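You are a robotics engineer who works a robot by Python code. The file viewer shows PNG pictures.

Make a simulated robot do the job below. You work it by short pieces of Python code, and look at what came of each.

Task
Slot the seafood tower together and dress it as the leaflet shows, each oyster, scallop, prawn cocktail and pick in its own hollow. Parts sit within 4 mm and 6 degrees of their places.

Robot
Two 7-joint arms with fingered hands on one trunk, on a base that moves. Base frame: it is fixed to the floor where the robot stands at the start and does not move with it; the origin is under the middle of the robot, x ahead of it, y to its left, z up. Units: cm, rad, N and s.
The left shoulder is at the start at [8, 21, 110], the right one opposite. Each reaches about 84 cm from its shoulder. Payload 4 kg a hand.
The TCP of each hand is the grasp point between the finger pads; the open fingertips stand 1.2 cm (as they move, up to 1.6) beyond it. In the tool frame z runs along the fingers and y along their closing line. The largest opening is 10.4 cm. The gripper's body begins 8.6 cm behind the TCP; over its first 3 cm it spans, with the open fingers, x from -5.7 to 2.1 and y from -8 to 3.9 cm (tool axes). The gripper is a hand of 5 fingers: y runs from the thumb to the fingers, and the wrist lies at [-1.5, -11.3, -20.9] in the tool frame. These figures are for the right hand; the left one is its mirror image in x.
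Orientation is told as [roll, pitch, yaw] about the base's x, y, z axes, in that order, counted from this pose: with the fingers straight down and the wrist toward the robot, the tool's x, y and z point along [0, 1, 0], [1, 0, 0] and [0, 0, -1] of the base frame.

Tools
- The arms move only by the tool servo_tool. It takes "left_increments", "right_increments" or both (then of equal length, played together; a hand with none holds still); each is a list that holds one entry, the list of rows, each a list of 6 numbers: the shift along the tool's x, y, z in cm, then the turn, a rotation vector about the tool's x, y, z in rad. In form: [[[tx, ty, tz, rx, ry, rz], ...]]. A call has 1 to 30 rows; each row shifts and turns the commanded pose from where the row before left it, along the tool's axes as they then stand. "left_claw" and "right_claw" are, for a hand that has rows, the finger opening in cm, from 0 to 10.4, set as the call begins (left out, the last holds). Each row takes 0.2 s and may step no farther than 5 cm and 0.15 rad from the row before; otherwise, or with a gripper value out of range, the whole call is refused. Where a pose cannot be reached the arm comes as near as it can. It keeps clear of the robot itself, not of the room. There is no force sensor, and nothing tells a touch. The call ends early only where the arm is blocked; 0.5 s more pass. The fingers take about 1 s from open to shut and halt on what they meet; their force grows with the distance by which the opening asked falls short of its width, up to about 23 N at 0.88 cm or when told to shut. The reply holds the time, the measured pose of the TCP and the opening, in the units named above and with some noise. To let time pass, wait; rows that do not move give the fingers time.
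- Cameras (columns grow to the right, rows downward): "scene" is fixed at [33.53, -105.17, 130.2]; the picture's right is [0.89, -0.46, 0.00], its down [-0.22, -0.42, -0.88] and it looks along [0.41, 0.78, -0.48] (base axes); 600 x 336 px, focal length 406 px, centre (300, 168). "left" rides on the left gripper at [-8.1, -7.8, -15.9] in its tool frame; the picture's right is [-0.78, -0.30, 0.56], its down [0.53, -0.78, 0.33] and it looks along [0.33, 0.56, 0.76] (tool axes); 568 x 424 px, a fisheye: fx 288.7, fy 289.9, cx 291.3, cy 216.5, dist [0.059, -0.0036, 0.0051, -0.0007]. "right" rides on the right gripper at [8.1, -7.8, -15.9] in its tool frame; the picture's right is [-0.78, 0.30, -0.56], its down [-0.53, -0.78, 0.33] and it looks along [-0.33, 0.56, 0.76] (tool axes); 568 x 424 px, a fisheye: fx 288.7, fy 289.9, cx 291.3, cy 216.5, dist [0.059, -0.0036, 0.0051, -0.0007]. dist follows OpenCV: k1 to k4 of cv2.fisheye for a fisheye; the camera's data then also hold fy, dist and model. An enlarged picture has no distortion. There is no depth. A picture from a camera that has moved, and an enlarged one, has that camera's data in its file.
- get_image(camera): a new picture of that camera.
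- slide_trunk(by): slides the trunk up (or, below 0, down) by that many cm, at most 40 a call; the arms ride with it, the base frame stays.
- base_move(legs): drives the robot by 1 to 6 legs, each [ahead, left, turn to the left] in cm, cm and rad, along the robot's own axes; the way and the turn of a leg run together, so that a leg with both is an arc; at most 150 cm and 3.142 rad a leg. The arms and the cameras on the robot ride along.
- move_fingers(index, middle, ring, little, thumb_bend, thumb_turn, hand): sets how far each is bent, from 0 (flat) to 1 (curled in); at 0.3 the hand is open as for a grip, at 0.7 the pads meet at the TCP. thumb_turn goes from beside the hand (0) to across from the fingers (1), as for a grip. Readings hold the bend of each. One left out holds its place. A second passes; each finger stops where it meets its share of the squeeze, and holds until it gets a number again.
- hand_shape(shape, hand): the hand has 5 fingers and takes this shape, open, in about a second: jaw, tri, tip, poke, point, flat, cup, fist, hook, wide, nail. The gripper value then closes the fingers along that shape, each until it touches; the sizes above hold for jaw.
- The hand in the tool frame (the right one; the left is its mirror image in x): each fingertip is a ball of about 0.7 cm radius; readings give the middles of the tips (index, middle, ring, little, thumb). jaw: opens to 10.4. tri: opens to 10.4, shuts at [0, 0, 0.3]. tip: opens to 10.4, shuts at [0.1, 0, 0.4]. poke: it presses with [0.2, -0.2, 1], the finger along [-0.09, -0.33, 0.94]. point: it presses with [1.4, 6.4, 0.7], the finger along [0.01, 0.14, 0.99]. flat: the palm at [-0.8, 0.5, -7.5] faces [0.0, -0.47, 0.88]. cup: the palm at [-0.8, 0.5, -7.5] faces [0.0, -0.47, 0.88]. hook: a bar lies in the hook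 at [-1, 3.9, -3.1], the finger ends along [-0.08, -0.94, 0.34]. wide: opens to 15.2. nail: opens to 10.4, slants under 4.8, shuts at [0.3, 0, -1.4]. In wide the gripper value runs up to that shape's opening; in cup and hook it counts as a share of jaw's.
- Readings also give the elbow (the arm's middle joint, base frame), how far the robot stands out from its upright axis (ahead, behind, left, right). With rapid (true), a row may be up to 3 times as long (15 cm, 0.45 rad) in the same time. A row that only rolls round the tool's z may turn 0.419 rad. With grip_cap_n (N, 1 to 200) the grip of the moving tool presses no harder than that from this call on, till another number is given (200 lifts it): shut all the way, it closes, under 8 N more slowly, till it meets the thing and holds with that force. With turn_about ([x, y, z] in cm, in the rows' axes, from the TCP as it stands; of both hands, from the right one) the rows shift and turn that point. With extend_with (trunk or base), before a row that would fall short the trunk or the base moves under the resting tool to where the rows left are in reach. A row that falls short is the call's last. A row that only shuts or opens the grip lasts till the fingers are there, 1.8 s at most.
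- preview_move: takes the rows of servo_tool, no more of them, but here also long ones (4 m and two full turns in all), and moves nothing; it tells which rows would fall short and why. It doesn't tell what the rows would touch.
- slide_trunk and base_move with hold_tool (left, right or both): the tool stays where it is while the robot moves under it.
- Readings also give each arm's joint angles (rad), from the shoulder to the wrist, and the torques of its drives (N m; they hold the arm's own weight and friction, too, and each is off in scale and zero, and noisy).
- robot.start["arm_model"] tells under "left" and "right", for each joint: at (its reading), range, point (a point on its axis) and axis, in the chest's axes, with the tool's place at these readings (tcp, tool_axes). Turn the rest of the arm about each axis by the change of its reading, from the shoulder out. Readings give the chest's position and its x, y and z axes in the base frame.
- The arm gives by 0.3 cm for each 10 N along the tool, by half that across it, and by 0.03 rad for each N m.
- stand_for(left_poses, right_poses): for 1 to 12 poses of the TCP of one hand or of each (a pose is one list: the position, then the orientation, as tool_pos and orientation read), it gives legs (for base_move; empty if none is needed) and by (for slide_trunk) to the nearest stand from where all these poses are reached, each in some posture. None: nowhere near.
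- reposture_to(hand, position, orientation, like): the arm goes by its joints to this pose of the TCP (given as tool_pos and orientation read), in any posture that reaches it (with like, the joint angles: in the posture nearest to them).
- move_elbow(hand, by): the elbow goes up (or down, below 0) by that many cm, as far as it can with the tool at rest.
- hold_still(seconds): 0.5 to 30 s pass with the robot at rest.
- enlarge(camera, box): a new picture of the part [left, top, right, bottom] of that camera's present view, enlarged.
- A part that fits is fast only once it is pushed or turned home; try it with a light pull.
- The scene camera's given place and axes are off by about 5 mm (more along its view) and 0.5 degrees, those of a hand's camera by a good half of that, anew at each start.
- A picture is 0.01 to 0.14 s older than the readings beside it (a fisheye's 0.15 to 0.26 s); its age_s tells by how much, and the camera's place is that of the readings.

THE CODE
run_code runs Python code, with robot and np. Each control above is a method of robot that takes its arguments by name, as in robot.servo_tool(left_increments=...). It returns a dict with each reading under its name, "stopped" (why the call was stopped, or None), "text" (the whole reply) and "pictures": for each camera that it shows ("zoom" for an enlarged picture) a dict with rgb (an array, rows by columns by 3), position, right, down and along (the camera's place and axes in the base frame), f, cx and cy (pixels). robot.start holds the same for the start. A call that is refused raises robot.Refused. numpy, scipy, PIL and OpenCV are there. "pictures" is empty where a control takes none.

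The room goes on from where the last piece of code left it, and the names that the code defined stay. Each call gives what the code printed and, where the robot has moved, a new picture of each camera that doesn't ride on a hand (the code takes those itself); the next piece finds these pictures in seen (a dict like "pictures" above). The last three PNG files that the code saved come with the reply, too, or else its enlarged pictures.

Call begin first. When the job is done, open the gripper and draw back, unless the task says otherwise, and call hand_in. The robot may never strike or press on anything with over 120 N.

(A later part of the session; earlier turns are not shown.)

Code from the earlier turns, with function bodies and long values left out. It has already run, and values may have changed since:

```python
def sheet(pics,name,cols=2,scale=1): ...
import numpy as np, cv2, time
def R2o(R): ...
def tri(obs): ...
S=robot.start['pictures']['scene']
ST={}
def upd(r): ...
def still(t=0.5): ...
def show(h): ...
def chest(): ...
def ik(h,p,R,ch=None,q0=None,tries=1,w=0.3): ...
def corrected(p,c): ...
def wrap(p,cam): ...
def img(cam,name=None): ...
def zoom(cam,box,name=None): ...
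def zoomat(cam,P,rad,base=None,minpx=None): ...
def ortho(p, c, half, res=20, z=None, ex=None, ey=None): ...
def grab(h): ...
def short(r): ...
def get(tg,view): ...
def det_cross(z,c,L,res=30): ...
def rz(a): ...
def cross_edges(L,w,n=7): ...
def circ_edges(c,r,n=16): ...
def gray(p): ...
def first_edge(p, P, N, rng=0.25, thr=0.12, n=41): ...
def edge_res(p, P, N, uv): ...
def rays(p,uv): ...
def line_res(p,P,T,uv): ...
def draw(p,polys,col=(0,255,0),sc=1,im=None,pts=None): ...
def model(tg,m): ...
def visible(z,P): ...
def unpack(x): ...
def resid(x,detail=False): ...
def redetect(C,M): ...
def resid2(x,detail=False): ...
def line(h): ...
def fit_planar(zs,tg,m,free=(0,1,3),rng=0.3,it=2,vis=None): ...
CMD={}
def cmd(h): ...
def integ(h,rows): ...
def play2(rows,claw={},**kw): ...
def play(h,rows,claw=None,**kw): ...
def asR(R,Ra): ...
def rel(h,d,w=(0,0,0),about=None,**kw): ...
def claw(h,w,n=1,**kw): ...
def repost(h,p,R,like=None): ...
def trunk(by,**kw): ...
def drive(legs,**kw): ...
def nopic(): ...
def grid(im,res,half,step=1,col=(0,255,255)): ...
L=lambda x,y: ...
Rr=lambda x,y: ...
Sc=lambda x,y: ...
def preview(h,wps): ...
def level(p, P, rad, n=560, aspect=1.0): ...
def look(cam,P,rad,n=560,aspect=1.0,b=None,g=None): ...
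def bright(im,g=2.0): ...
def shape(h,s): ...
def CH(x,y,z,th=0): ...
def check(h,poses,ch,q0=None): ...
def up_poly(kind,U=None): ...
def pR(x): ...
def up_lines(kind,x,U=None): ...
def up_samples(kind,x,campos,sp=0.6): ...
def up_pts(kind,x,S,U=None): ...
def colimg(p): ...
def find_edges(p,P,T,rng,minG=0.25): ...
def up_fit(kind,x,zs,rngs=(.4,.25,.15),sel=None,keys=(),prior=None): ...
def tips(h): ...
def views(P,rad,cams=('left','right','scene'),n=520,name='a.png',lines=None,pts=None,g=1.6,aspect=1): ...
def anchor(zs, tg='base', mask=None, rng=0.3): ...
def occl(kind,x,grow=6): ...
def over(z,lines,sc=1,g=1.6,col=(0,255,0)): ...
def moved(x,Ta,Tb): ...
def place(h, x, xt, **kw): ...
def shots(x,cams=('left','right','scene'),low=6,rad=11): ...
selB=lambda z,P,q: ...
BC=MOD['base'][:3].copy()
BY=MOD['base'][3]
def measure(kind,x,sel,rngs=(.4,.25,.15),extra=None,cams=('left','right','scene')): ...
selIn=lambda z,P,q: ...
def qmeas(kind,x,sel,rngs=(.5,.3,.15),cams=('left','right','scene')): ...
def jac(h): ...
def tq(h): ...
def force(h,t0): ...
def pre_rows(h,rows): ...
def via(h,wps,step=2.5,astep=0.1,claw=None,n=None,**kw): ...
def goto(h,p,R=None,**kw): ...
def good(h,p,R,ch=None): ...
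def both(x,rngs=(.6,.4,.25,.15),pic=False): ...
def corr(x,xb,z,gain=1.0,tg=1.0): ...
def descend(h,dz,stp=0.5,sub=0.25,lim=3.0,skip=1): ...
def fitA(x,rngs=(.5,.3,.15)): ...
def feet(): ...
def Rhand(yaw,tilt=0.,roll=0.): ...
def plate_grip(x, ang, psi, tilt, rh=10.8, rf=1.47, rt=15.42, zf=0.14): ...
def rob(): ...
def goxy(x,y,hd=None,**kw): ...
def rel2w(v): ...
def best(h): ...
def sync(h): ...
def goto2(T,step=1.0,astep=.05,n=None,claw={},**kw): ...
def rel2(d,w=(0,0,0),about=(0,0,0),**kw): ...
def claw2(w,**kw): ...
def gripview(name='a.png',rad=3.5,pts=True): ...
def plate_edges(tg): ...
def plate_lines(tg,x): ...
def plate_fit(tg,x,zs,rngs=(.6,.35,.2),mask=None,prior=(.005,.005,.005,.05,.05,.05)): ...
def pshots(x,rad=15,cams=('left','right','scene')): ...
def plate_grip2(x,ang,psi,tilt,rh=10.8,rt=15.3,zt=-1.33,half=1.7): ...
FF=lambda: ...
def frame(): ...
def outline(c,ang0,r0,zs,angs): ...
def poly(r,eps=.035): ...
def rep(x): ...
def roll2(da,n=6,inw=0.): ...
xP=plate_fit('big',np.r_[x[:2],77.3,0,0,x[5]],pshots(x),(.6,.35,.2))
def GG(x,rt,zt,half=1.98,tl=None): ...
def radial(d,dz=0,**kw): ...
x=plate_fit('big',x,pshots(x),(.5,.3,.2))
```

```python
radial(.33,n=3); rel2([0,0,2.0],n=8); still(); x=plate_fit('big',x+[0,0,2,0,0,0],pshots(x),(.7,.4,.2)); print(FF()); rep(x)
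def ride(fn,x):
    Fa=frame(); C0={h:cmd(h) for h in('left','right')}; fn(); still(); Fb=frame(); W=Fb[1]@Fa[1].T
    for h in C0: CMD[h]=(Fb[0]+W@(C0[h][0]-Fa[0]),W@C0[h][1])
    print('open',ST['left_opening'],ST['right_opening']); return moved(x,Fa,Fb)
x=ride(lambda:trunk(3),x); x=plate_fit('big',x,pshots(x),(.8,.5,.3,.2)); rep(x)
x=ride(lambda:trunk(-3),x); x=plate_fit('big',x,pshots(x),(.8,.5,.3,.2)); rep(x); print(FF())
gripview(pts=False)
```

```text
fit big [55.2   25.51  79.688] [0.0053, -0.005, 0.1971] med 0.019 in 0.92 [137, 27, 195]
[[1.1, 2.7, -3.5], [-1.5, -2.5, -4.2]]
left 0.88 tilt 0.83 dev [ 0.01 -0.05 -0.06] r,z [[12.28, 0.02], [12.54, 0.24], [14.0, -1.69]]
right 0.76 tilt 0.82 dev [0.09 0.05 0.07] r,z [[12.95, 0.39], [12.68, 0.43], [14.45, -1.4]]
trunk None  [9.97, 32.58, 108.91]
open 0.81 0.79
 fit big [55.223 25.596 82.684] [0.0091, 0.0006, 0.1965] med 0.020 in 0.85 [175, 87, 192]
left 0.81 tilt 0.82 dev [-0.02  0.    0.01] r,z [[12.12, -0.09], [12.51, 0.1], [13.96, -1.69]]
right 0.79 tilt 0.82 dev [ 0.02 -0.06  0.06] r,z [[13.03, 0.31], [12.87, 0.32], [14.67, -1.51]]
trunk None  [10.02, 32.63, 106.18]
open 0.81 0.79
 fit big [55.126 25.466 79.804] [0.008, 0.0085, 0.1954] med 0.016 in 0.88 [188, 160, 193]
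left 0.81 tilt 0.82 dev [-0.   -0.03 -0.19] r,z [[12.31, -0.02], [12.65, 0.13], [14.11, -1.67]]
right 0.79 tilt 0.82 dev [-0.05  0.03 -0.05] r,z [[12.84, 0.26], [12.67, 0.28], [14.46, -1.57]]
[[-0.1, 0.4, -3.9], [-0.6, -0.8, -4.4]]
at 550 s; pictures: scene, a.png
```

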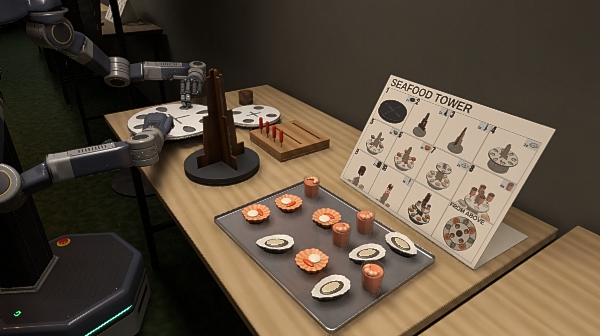

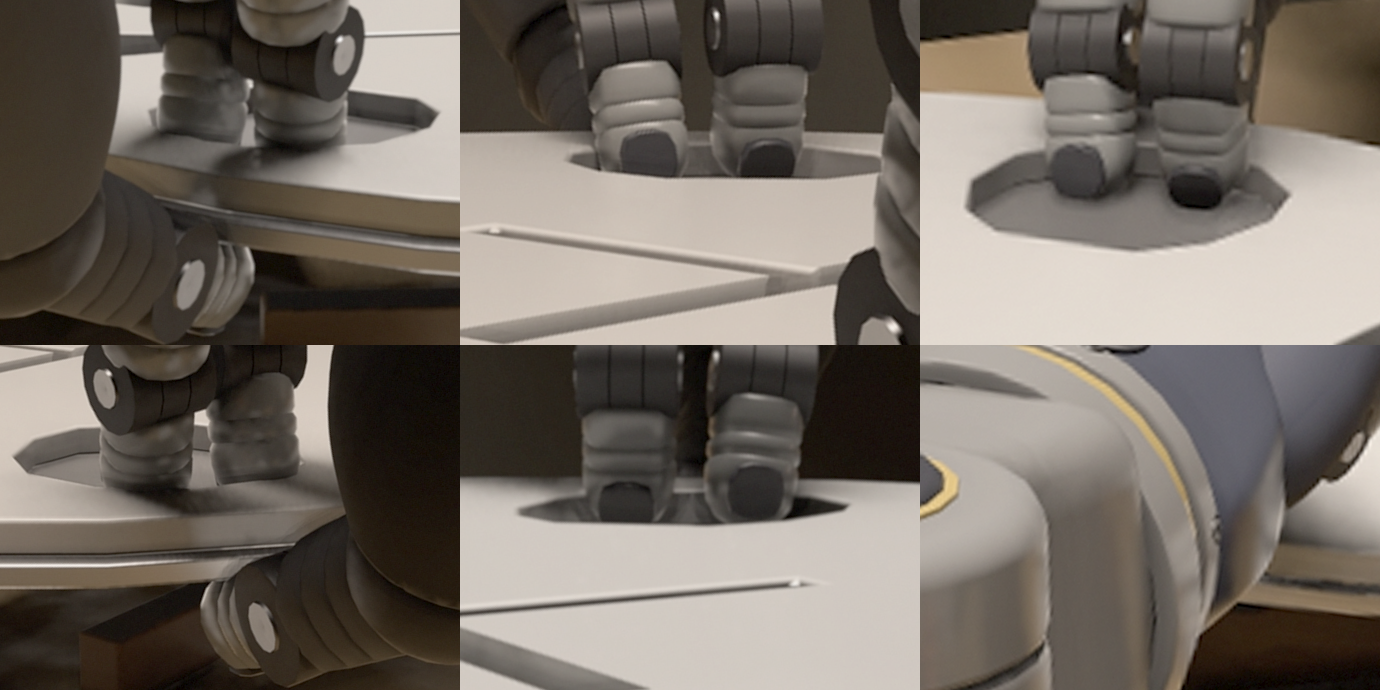

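```python
def held(lo=.5,hi=1.3):
    if not all(lo<ST[h+'_opening']<hi for h in('left','right')): raise RuntimeError('grip changed')
def trunkq(by):
    r=upd(robot.slide_trunk(by=float(by)))
    if r['stopped']: raise RuntimeError(r['text'])
for i in range(9):
    x=ride(lambda:trunkq(3.05),x); held()
    if i%4==0 or i==8: x=plate_fit('big',x,pshots(x),(.8,.5,.3,.2)); rep(x)
gripview(pts=False)
```

```text
open 0.81 0.79
 fit big [55.153 25.431 82.828] [0.0097, 0.0086, 0.1951] med 0.015 in 0.96 [191, 30, 192]
left 0.81 tilt 0.82 dev [ 0.05 -0.1  -0.15] r,z [[12.3, 0.02], [12.64, 0.17], [14.09, -1.63]]
right 0.79 tilt 0.82 dev [-0.07  0.06  0.05] r,z [[12.81, 0.38], [12.63, 0.4], [14.43, -1.44]]
open 0.8 0.84
open 0.8 0.85
open 0.8 0.85
open 0.8 0.84
 fit big [55.109 25.429 95.113] [0.0054, 0.0053, 0.1969] med 0.021 in 0.88 [160, 111, 161]
left 0.8 tilt 0.82 dev [ 0.03 -0.15  0.02] r,z [[12.18, 0.04], [12.61, 0.13], [14.03, -1.6]]
right 0.84 tilt 0.82 dev [0.02 0.01 0.12] r,z [[12.78, 0.25], [12.62, 0.2], [14.4, -1.59]]
open 0.8 0.83
open 0.86 0.83
open 0.86 0.82
open 0.86 0.82
 fit big [ 55.056  25.183 107.289] [0.0203, 0.0229, 0.1998] med 0.015 in 0.95 [188, 149, 158]
left 0.86 tilt 0.82 dev [ 0.07 -0.14  0.09] r,z [[12.45, 0.17], [12.88, 0.13], [14.31, -1.63]]
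right 0.82 tilt 0.82 dev [ 0.08 -0.02  0.16] r,z [[12.49, 0.14], [12.36, 0.13], [14.15, -1.67]]
at 564 s; pictures: scene, a.png
```

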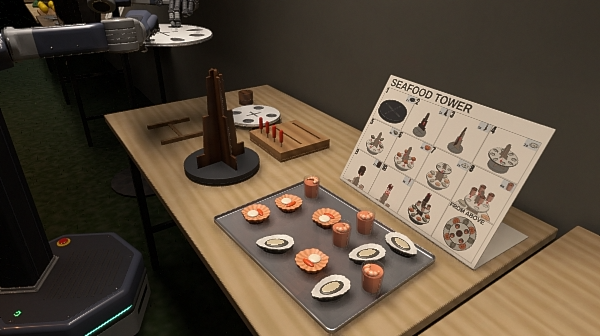

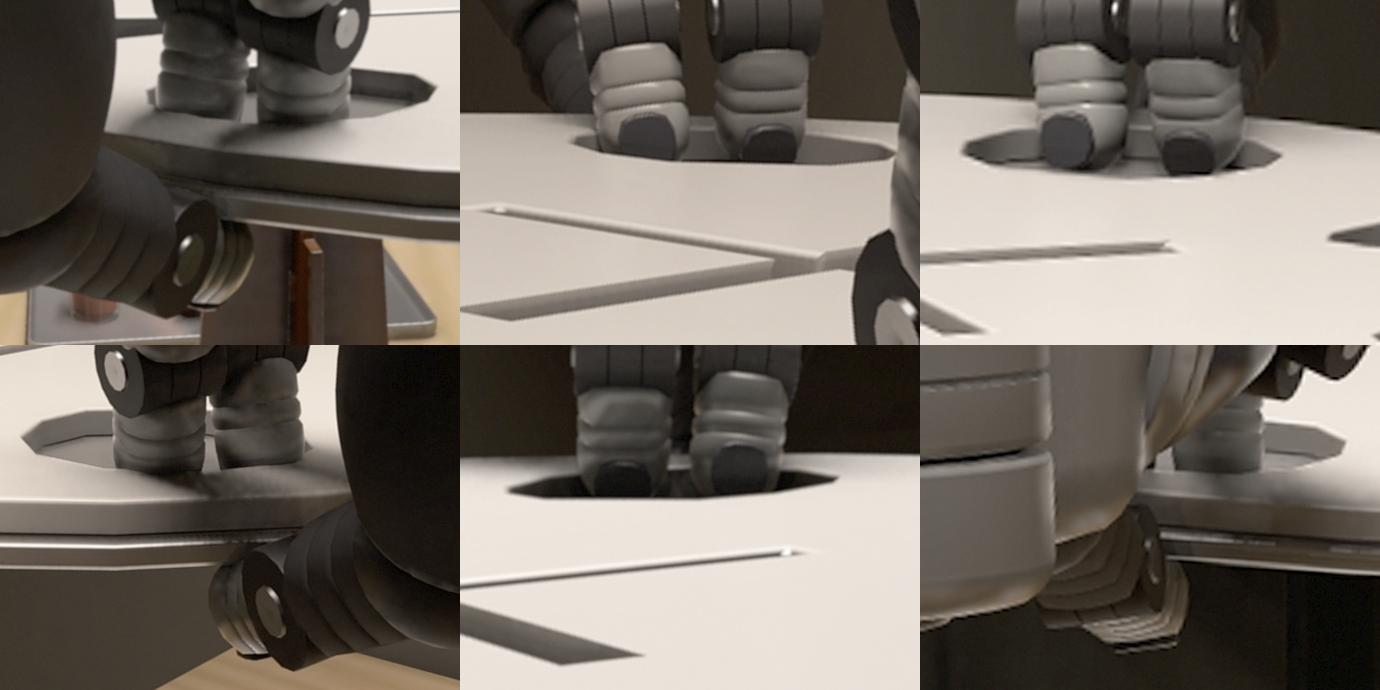

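```python
def place2(x,xt,**kw):
    W=pR(xt)@pR(x).T; goto2({h:(xt[:3]+W@(cmd(h)[0]-x[:3]),W@cmd(h)[1]) for h in('left','right')},**kw)
def pmeas(x,tg='big',rngs=(.8,.5,.3,.2),mask=None):
    still(); Zs=pshots(x,15 if tg=='big' else 10); nopic(); return plate_fit(tg,x,Zs,rngs,mask)
TC=np.array([61.10,-5.66,0])
xt=np.r_[x[:3],0,0,BY]; place2(x,xt,n=6); x=pmeas(xt); held()
def driveq(d):
    v=rz(-rob()[2])@np.r_[d[:2],0]; r=upd(robot.base_move(legs=[[float(v[0]),float(v[1]),0.]]))
    if r['stopped']: raise RuntimeError(r['text'])
for n in(5,4,3,2,1):
    d=(TC-x[:3])/n; x=ride(lambda:driveq(d),x); held(); x=pmeas(x,rngs=(1.2,.8,.5,.3,.2))
rep(x); print(rob()); gripview(pts=False)
```

```text
fit big [ 54.921  25.26  107.229] [0.0028, 0.0026, 0.2252] med 0.015 in 0.91 [189, 153, 146]
open 0.86 0.81
 fit big [ 56.329  19.366 107.178] [0.0047, -0.0005, 0.2286] med 0.017 in 0.87 [179, 153, 157]
open 0.85 0.81
 fit big [ 57.53   13.282 107.145] [0.0079, -0.0011, 0.2295] med 0.017 in 0.90 [181, 136, 148]
open 0.85 0.81
 fit big [ 58.576   6.323 107.245] [-0.0026, -0.0108, 0.2326] med 0.019 in 0.93 [185, 119, 116]
open 0.81 0.82
 fit big [ 60.071   0.889 107.242] [0.0072, -0.0051, 0.2287] med 0.018 in 0.89 [173, 157, 129]
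open 0.81 0.83
 fit big [ 61.018  -5.966 107.242] [0.0055, -0.0067, 0.2317] med 0.015 in 0.91 [190, 157, 129]
left 0.81 tilt 0.82 dev [-0.12 -0.2   0.17] r,z [[12.39, 0.04], [12.79, 0.26], [14.23, -1.63]]
right 0.83 tilt 0.81 dev [-0.06 -0.33  0.03] r,z [[12.69, 0.19], [12.57, 0.29], [14.35, -1.57]]
[15.55   1.68  -0.385]
at 580 s; pictures: scene, none.png, a.png
```

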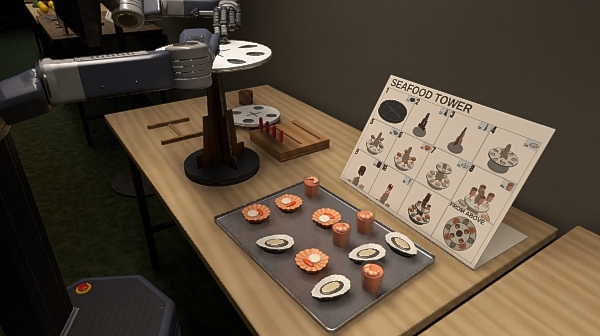

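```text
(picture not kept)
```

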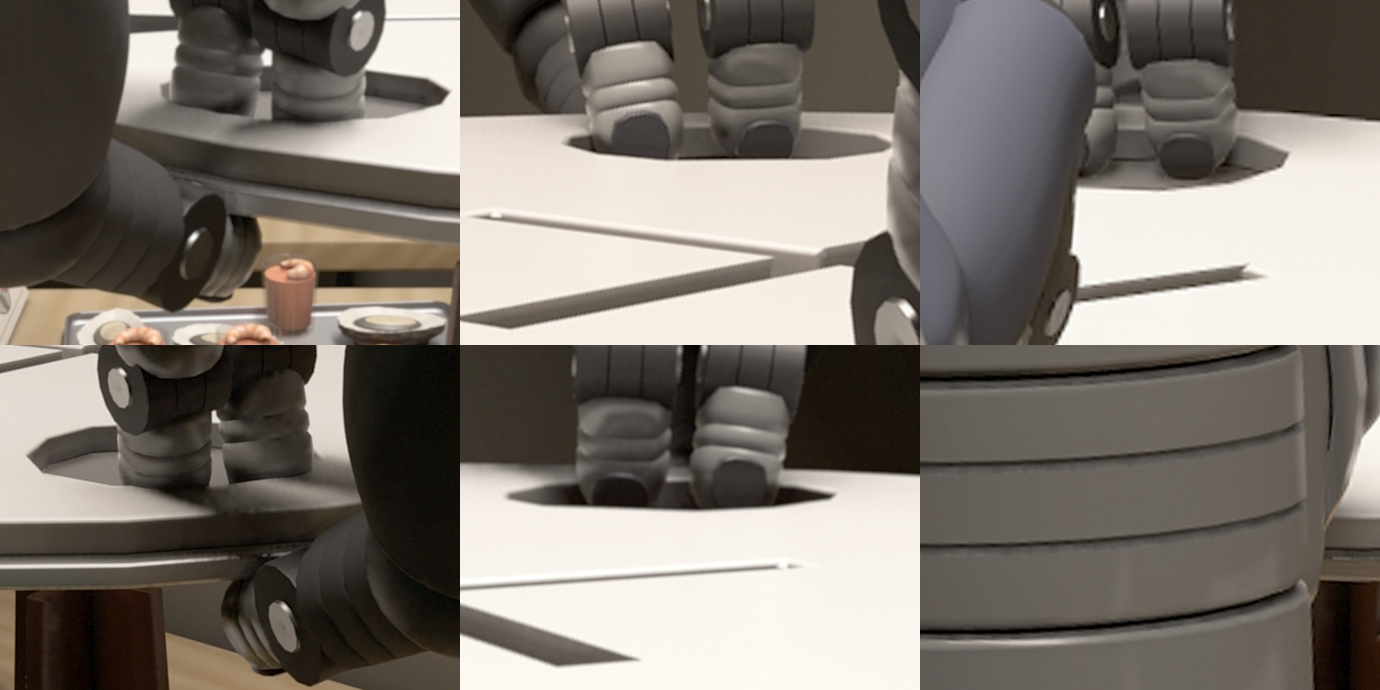

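```python
TC=np.array([61.08,-5.675,0])
def centre(x,z,tg='big',gain=1.,n=None,mask=None,yaw=None,ta=1.0):
    xt=np.r_[x[:2]+gain*(TC[:2]-x[:2]),z,x[3:5]*(1-ta),x[5]+gain*((yaw or BY)-x[5])]; place2(x,xt,n=n or max(3,int(abs(z-x[2])/.3)))
    x=pmeas(xt,tg,(.6,.35,.2),mask); print('    off',(rz(-BY)@(x[:3]-TC))[:2].round(3),'yaw %.4f'%(x[5]-(yaw or BY))); return x
x=centre(x,105.0); x=centre(x,104.4,gain=.8,ta=.6); x=centre(x,104.15,gain=.6,ta=.4); held(); print(FF())
V=views([61.08,-5.67,100],8,n=480,g=1.5)
```

```text
fit big [ 61.082  -5.783 104.997] [-0.0027, 0.0033, 0.2313] med 0.016 in 0.92 [183, 152, 130]
    off [-0.022 -0.106] yaw 0.0034
 fit big [ 61.094  -5.618 104.401] [0.0033, 0.0038, 0.2238] med 0.017 in 0.92 [191, 118, 133]
    off [0.026 0.053] yaw -0.0041
 fit big [ 61.015  -5.781 104.255] [0.0018, 0.0013, 0.2246] med 0.016 in 0.94 [165, 145, 132]
    off [-0.087 -0.088] yaw -0.0033
[[-0.1, 0.3, -3.6], [1.0, 0.4, -4.3]]
at 586 s; pictures: scene, none.png, a.png
```

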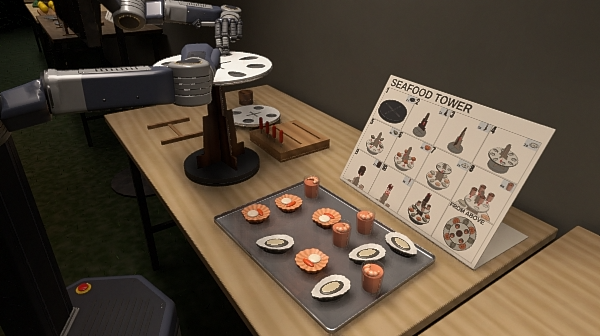

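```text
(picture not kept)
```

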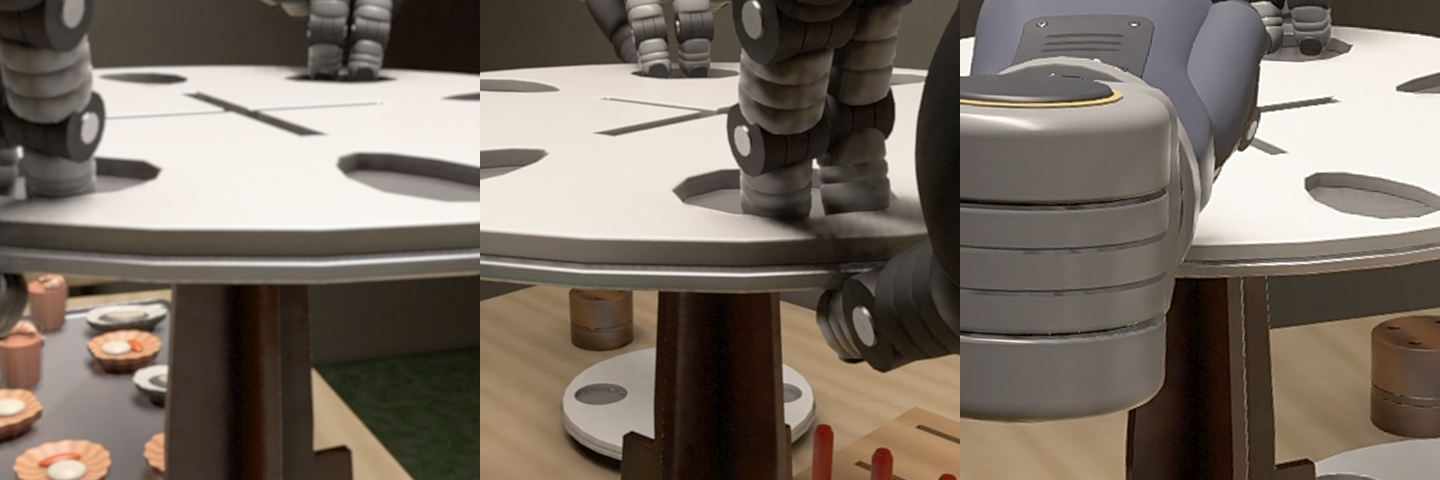

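```python
def descend2(dz,stp=.25,lim=4.0,sub=.13,skip=1):
    H=('left','right'); t={h:tq(h) for h in H}; out=[]; n=int(np.ceil(dz/stp-1e-6))
    for i in range(n):
        rel2([0,0,-dz/n],n=max(1,int(round(dz/n/sub)))); F=sum(force(h,t[h]) for h in H); out.append(round(F[2],1).item())
        if i<skip and F[2]<8: t={h:tq(h) for h in H}; continue
        if F[2]>lim: print('contact after',round((i+1)*dz/n,2),out); return (i+1)*dz/n
    print(out); return dz
rel2(rz(BY)@[.05,.06,-.1],n=2)
d=descend2(1.2,.2); x=pmeas(x-[0,0,d,0,0,0]); print('off',(rz(-BY)@(x[:3]-TC))[:2].round(3),FF()); held()
V=views([61.08,-5.67,x[2]],4,n=480,g=1.3,aspect=.6)
```

```text
[-0.5, -0.3, 0.0, 0.1, 0.2, -0.2]
 fit big [ 61.079  -5.758 102.962] [-0.0089, -0.0093, 0.2235] med 0.016 in 0.94 [191, 162, 153]
off [-0.019 -0.08 ] [[0.2, 0.3, -3.6], [0.8, 0.1, -4.7]]
at 592 s; pictures: scene, none.png, a.png
```

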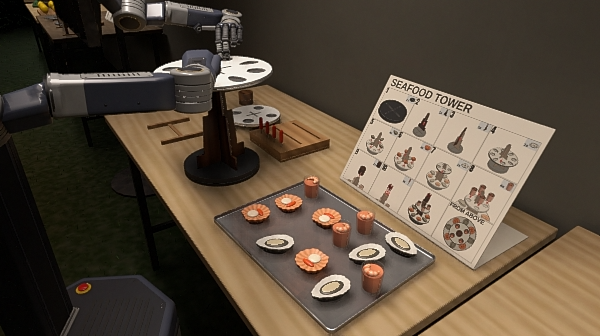

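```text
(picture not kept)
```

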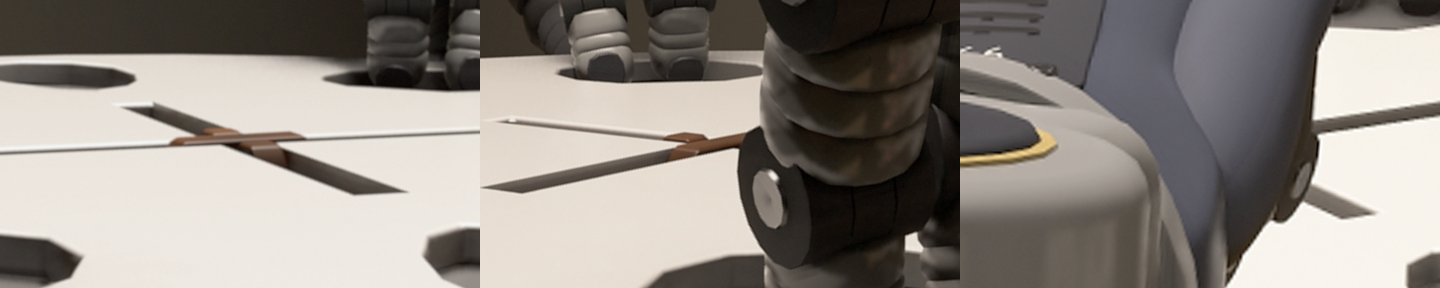

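```python
x=centre(x,102.7,gain=.7,ta=.6)
d=descend2(1.8,.3); x=pmeas(x-[0,0,d,0,0,0]); held()
if d>1.79:
  for i in range(4):
    x=centre(x,x[2],gain=.7,ta=.6)
    x=ride(lambda:trunkq(-1.9),x); held(); x=pmeas(x); print('   off',(rz(-BY)@(x[:3]-TC))[:2].round(3),FF())
V=views([61.08,-5.67,x[2]],7,n=480,g=1.3,aspect=.7)
```

```text
fit big [ 61.138  -5.611 102.624] [-0.0037, -0.003, 0.2307] med 0.017 in 0.91 [179, 147, 142]
    off [0.071 0.049] yaw 0.0028
[0.3, -0.2, -0.7, -0.5, 0.2, -0.8]
 fit big [ 61.22   -5.599 100.824] [0.0111, 0.013, 0.2268] med 0.015 in 0.93 [179, 144, 152]
 fit big [ 61.104  -5.662 100.819] [0.0049, 0.0082, 0.2338] med 0.013 in 0.97 [171, 145, 160]
    off [0.026 0.007] yaw 0.0059
open 0.69 0.81
 fit big [61.061 -5.729 98.953] [0.0043, 0.0065, 0.2308] med 0.018 in 0.90 [154, 102, 169]
   off [-0.031 -0.048] [[1.2, 1.1, -3.4], [0.9, -0.9, -4.3]]
 fit big [61.135 -5.565 98.955] [0.0039, 0.0042, 0.2279] med 0.013 in 0.99 [153, 142, 170]
    off [0.078 0.095] yaw 0.0000
open 0.81 0.89
 fit big [61.017 -5.769 97.131] [0.0037, 0.0034, 0.2258] med 0.013 in 0.94 [150, 145, 183]
   off [-0.082 -0.078] [[0.6, 0.3, -3.4], [1.6, -0.4, -4.3]]
 fit big [61.043 -5.792 97.135] [0.001, -0.0006, 0.227] med 0.018 in 0.90 [144, 107, 179]
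    off [-0.062 -0.106] yaw -0.0009
open 0.84 0.89
 fit big [61.091 -5.625 95.173] [-0.0034, -0.0035, 0.2258] med 0.015 in 0.91 [146, 85, 191]
   off [0.022 0.046] [[-0.2, -0.7, -3.5], [1.9, 0.1, -4.2]]
 fit big [61.103 -5.639 95.164] [-0.0033, -0.0043, 0.228] med 0.017 in 0.91 [140, 93, 189]
    off [0.03 0.03] yaw 0.0001
open 0.85 0.8
 fit big [61.147 -5.494 93.216] [-0.0058, -0.0101, 0.2302] med 0.013 in 0.97 [142, 143, 189]
   off [0.106 0.161] [[-0.1, -0.6, -3.3], [2.0, 0.7, -4.6]]
at 613 s; pictures: scene, none.png, a.png
```

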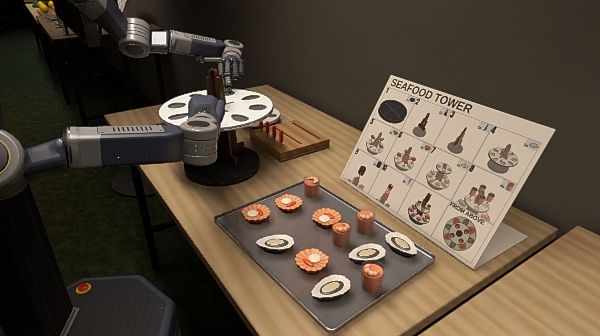

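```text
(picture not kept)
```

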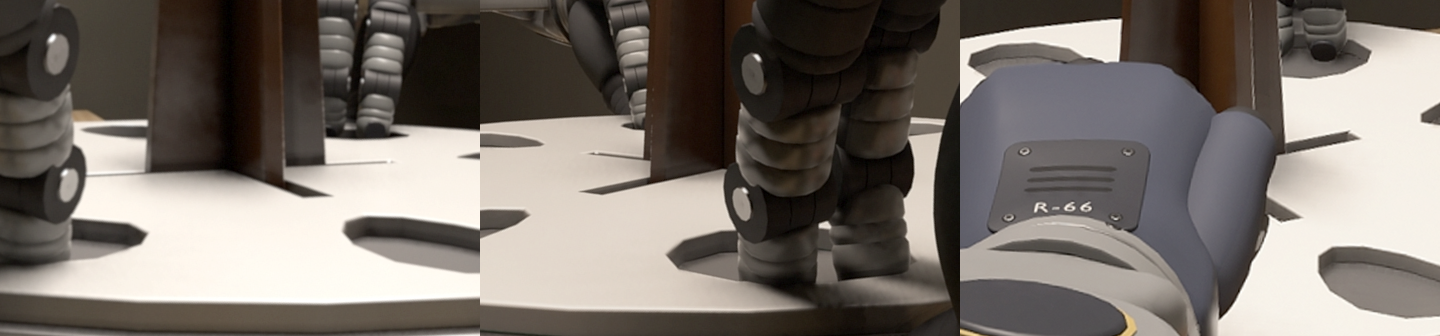

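```python
x=centre(x,92.85,gain=.8,ta=.7)
d=descend2(1.8,.3); x=pmeas(x-[0,0,d,0,0,0]); held()
if d>1.79:
  for i in range(4):
    x=centre(x,x[2],gain=.7,ta=.6)
    x=ride(lambda:trunkq(-1.8),x); held(); x=pmeas(x); print('   off',(rz(-BY)@(x[:3]-TC))[:2].round(3),FF())
V=views([61.08,-5.67,x[2]],9,n=480,g=1.3,aspect=.7)
```

```text
fit big [61.116 -5.581 92.812] [-0.0015, -0.0031, 0.2271] med 0.015 in 0.93 [147, 132, 191]
    off [0.057 0.083] yaw -0.0008
[1.2, -1.3, -0.0, -1.2, -1.9, -0.5]
 fit big [61.14  -5.745 91.098] [0.0023, 0.0013, 0.2311] med 0.015 in 0.94 [146, 33, 191]
 fit big [61.121 -5.719 91.099] [0.0029, 0.0012, 0.2286] med 0.013 in 0.97 [153, 134, 190]
    off [ 0.03  -0.052] yaw 0.0007
open 0.87 0.73
 fit big [61.092 -5.739 89.321] [0.0003, 0.0056, 0.227] med 0.017 in 0.94 [99, 115, 190]
   off [-0.003 -0.065] [[0.1, -1.0, -3.4], [2.5, 1.1, -4.5]]
 fit big [61.033 -5.744 89.255] [0.0052, 0.0033, 0.2248] med 0.018 in 0.89 [122, 122, 193]
    off [-0.061 -0.057] yaw -0.0031
open 0.87 0.73
 fit big [61.023 -5.674 87.495] [0.0056, 0.0017, 0.2275] med 0.015 in 0.97 [136, 119, 187]
   off [-0.055  0.014] [[-0.7, -2.5, -3.6], [3.0, 1.8, -5.0]]
 fit big [61.096 -5.597 87.4  ] [0.0031, 0.0019, 0.227] med 0.014 in 0.94 [131, 81, 188]
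    off [0.033 0.072] yaw -0.0009
open 0.87 0.73
 fit big [61.145 -5.593 85.641] [0.0038, 0.0045, 0.2274] med 0.015 in 0.91 [53, 95, 181]
   off [0.082 0.066] [[-0.7, -2.4, -3.3], [3.3, 1.9, -4.9]]
 fit big [61.105 -5.66  85.619] [-0.0033, -0.0026, 0.2265] med 0.014 in 0.93 [138, 109, 183]
    off [0.028 0.009] yaw -0.0014
open 0.87 0.79
 fit big [61.025 -5.819 83.934] [-0.0073, -0.0063, 0.2282] med 0.017 in 0.92 [137, 97, 179]
   off [-0.086 -0.127] [[-0.6, -2.7, -3.4], [3.4, 2.0, -4.2]]
at 633 s; pictures: scene, none.png, a.png
```

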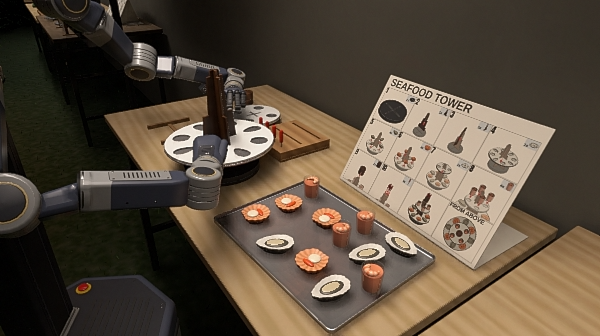

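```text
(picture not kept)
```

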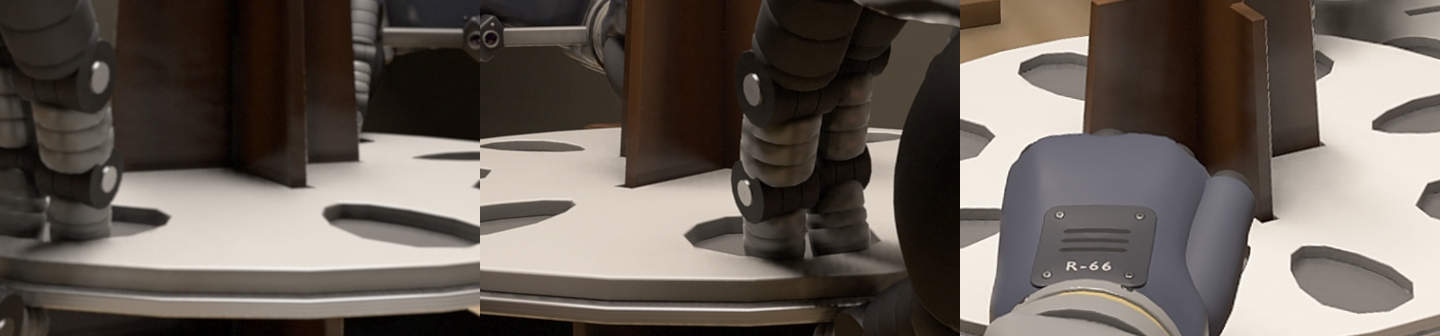

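```python
x=centre(x,82.9,gain=.8,ta=.7)
d=descend2(1.6,.2,lim=6.5); x=pmeas(x-[0,0,min(d,x[2]-81.92),0,0,0]); print(FF()); rep(x)
```

```text
fit big [61.036 -5.732 82.97 ] [0.009, 0.0107, 0.2279] med 0.017 in 0.93 [63, 80, 178]
    off [-0.056 -0.045] yaw 0.0000
contact after 1.2 [0.4, -0.2, -0.2, -0.5, 0.4, 9.5]
 fit big [61.07  -5.584 81.865] [-0.0009, -0.0021, 0.2264] med 0.015 in 0.93 [141, 120, 178]
[[0.9, -2.3, 2.2], [2.9, 0.6, 1.2]]
left 0.89 tilt 0.83 dev [ 0.05 -0.36 -0.15] r,z [[12.59, 0.02], [12.73, 0.3], [14.21, -1.56]]
right 0.76 tilt 0.81 dev [ 0.05 -0.34 -0.3 ] r,z [[12.64, 0.03], [12.45, 0.17], [14.22, -1.66]]
at 639 s; pictures: scene, none.png
```

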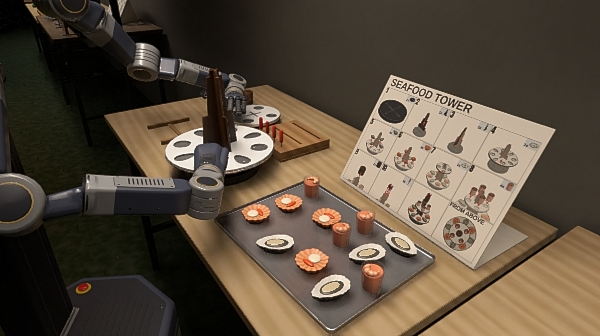

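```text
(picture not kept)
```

```python
radial(.1,.08,n=2); print(claw2(1.8,grip_cap_n=200)); print(claw2(3.8)); rep(x)
radial(-3.2,.3,n=6); rel2([0,0,8],n=6); still()
xBig=pmeas(x); print((rz(-BY)@(xBig[:3]-BC)),xBig[5]-BY)
Zs=pshots(xBig); sheet([over(z,plate_lines('big',xBig),g=1.2) for z in Zs],'a.png',3)
```

```text
(1.98, 1.63)
(3.7, 3.65)
left 3.7 tilt 0.83 dev [-0.05 -0.47 -0.39] r,z [[10.89, 1.29], [11.18, 1.34], [14.64, -2.54]]
right 3.65 tilt 0.81 dev [-0.03 -0.45 -0.38] r,z [[11.4, 1.38], [11.06, 1.54], [14.82, -2.28]]
 fit big [61.088 -5.497 81.812] [-0.0003, -0.0015, 0.2289] med 0.026 in 0.81 [201, 177, 149]
[0.045 0.203 4.449] 0.0009953195284602423
at 646 s; pictures: scene, none.png, a.png
```

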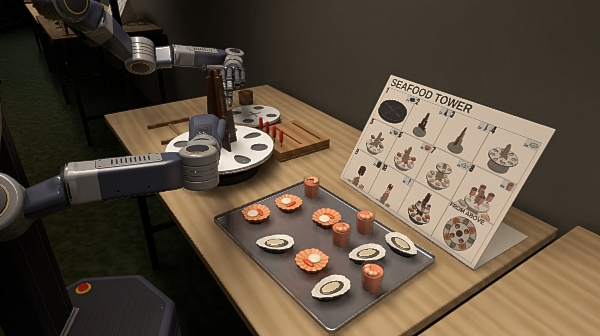

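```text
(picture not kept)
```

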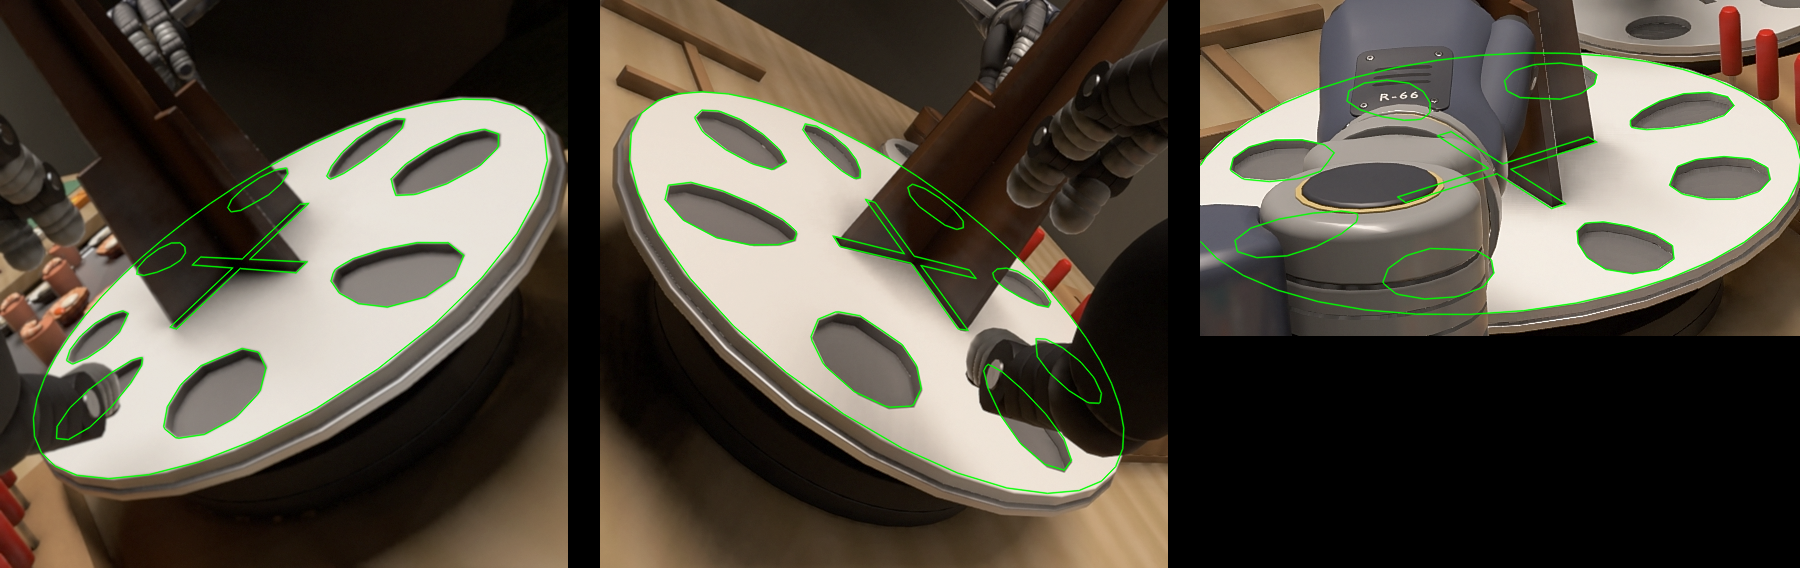

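```python
trunk(16); 
goto('left',[62,28,114],[0,-.2,-1.0],astep=.12); goto('right',[48,-28,112],[0,-.2,.6],astep=.12); show('left'); show('right')
goxy(20,-22,0.0); show('left'); show('right')
```

```text
trunk None  [15.83, 1.43, 134.45]
left pos [62.07, 28.0, 114.03] ori [0.0, -0.2, -1.002] open 3.7 q [1.868, 0.848, -0.965, 1.815, 1.609, -1.695, -0.852] elb [31.04, 39.42, 113.88]
right pos [47.85, -27.97, 112.1] ori [-0.006, -0.201, 0.601] open 3.8 q [1.356, 1.326, -1.614, 2.075, 1.599, -0.838, -0.361] elb [8.61, -49.35, 127.49]
drive None  [20.15, -22.09, 0.002]
left pos [53.09, 19.79, 113.99] ori [0.001, -0.2, -0.614] open 3.7 q [1.868, 0.848, -0.965, 1.815, 1.609, -1.695, -0.852] elb [19.94, 19.21, 114.01]
right pos [61.12, -37.32, 112.02] ori [-0.001, -0.202, 0.987] open 3.8 q [1.356, 1.323, -1.614, 2.075, 1.599, -0.838, -0.36] elb [32.64, -72.02, 127.26]
at 657 s; pictures: scene
```

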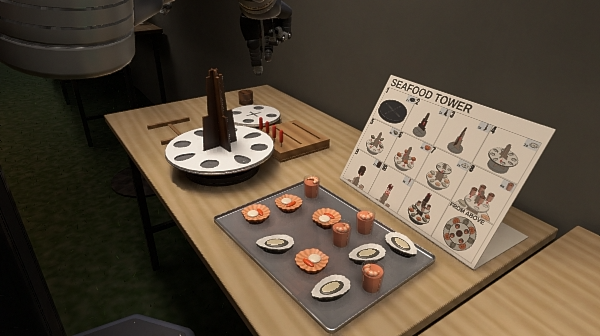

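```python
shape('right','jaw'); 
goto('right',[72,-64,97],[0,0,.5],astep=.12); still(); show('right')
b1=img('right'); T1=[zoomat('right',P,9,b1) for P in([62,-40,77],[74,-40,77],[62,-56,77],[76,-58,77])]
sheet([ortho(b1,[68,-48,76.8],24,16),b1],'a.png',2)
```

```text
right pos [72.02, -64.05, 96.97] ori [-0.002, -0.003, 0.501] open 10.32 q [1.332, 1.182, -1.648, 1.211, 1.672, -0.848, -0.773] elb [33.04, -70.99, 123.23]
at 662 s; pictures: scene, a.png
```

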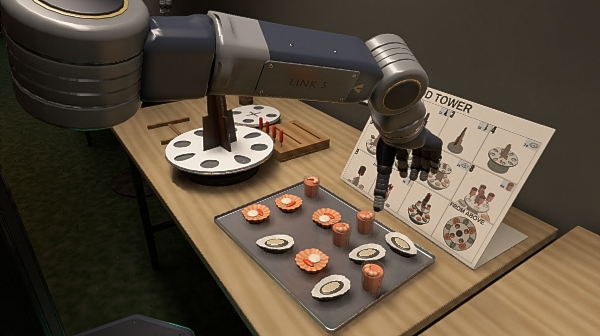

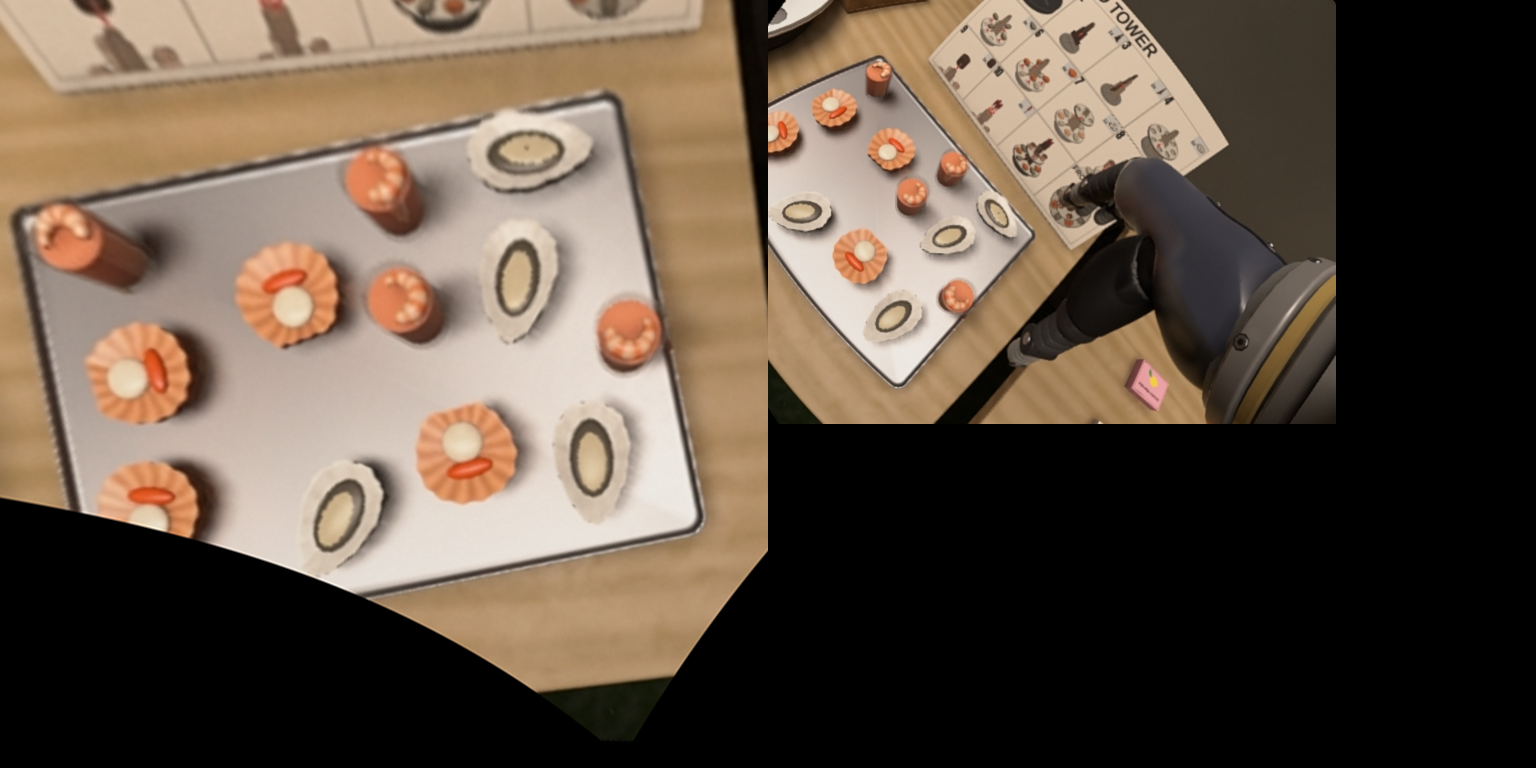

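```python
goto('right',[70,-70,97],[0,-.35,0.0],astep=.12); still(); b2=img('right'); sb=img('scene')
sheet([b2],'b.png',1,1.3)
# leaflet plane from corners
Lc=[tri([(b1,929-768,64),(S,340,177)]),tri([(b1,1070-768,249),(S,474,269)]),tri([(b1,1228-768,144),(S,555,129)])]; print(Lc)
A_,B_,C_=[l[0] for l in Lc]; lx=(B_-A_)/np.linalg.norm(B_-A_); ly=(B_-C_); ly-=lx*(ly@lx); Hh=np.linalg.norm(ly); ly/=Hh; Wd=np.linalg.norm(B_-A_); print(Wd,Hh)
def leaf(cam,u,v,half,res,b=None):
    c=A_+lx*u*Wd-ly*v*Hh; z=zoomat(cam,c,half*1.3,b); return ortho(z,c,half,res,ex=lx,ey=ly)
sheet([leaf('right',.865,.155,5,75,b2),leaf('right',.38,.46,5,75,b2)],'a.png',2)
```

```text
[(array([ 84.434, -30.153,  78.586]), [0.273, 0.273]), (array([ 91.251, -67.723,  75.363]), [0.146, 0.146]), (array([105.599, -66.379, 101.463]), [0.113, 0.113])]
38.32003318609204 29.798735121871665
at 664 s; pictures: scene, b.png, a.png
```

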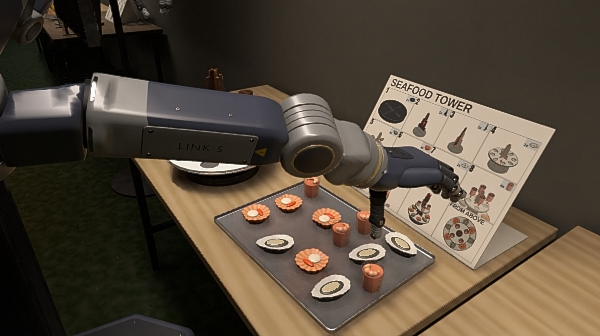

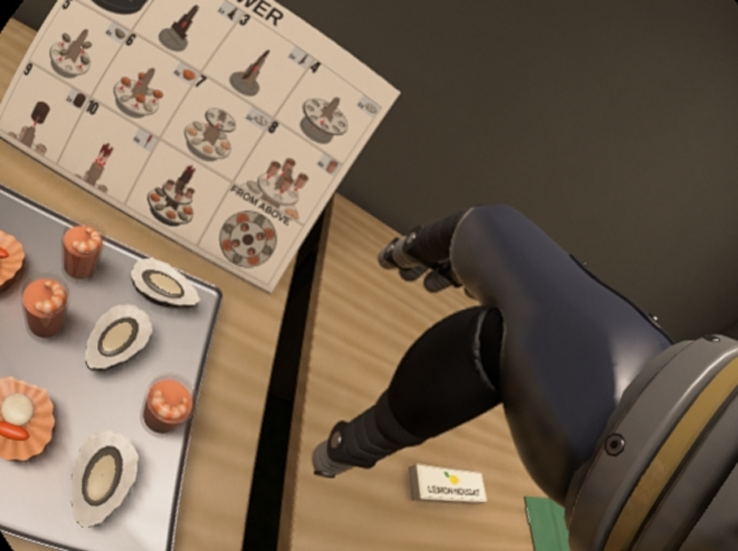

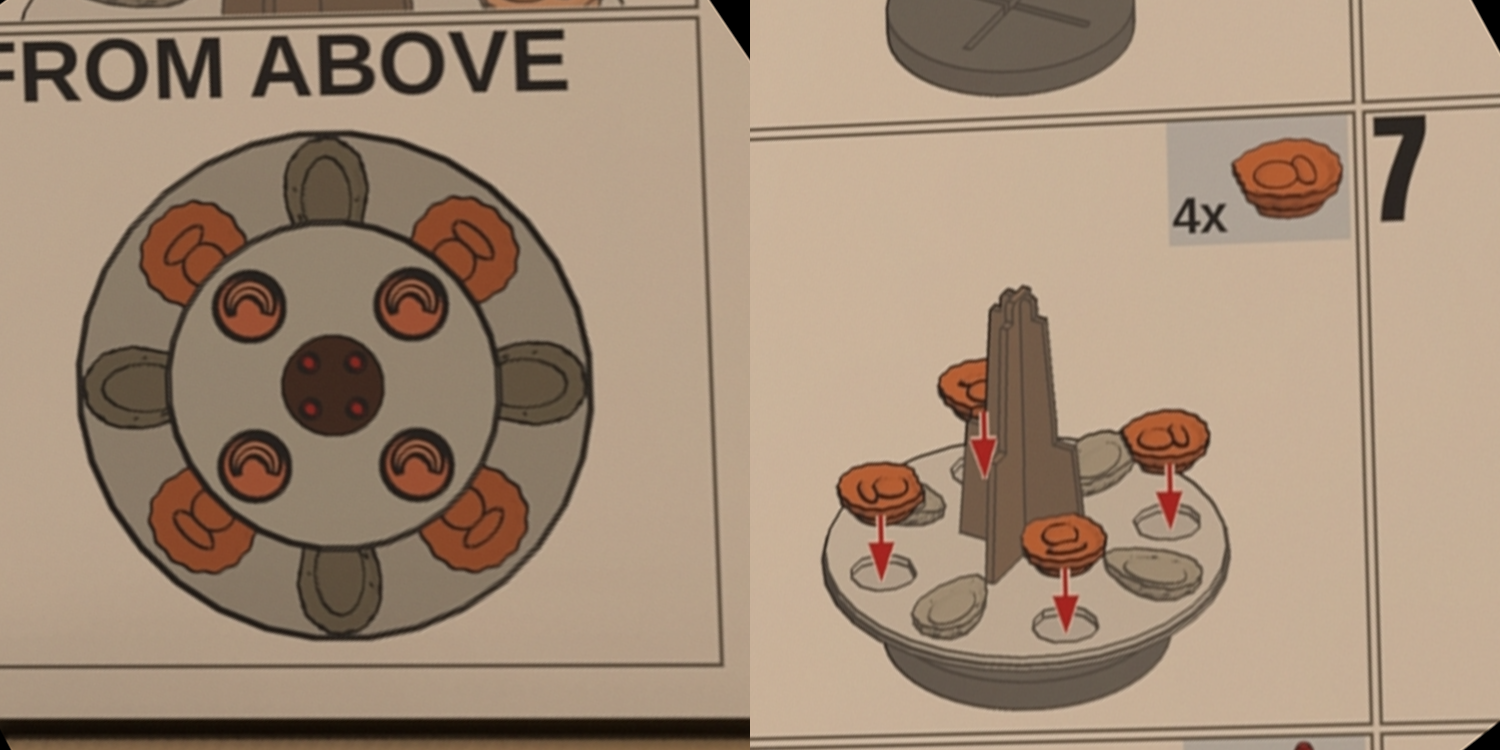

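```python
goto('right',[60,-52,92],[0,-.7,-.1],astep=.12); still(); b3=img('right'); print(b3['position'])
ims=[look('right',P,5,520,.7,b3,1.5) for P in([59.7,-45.4,76.6],[57,-33.3,76.6],[73,-49.5,78])]
ims+=[look('scene',P,5,520,.7,None,1.5) for P in([63,-61,76.6],[63.7,-53,76.6],[71,-63,78])]
V3=ims; sheet(ims,'a.png',3)
```

```text
[ 44.933 -42.365  99.06 ]
at 669 s; pictures: scene, a.png
```

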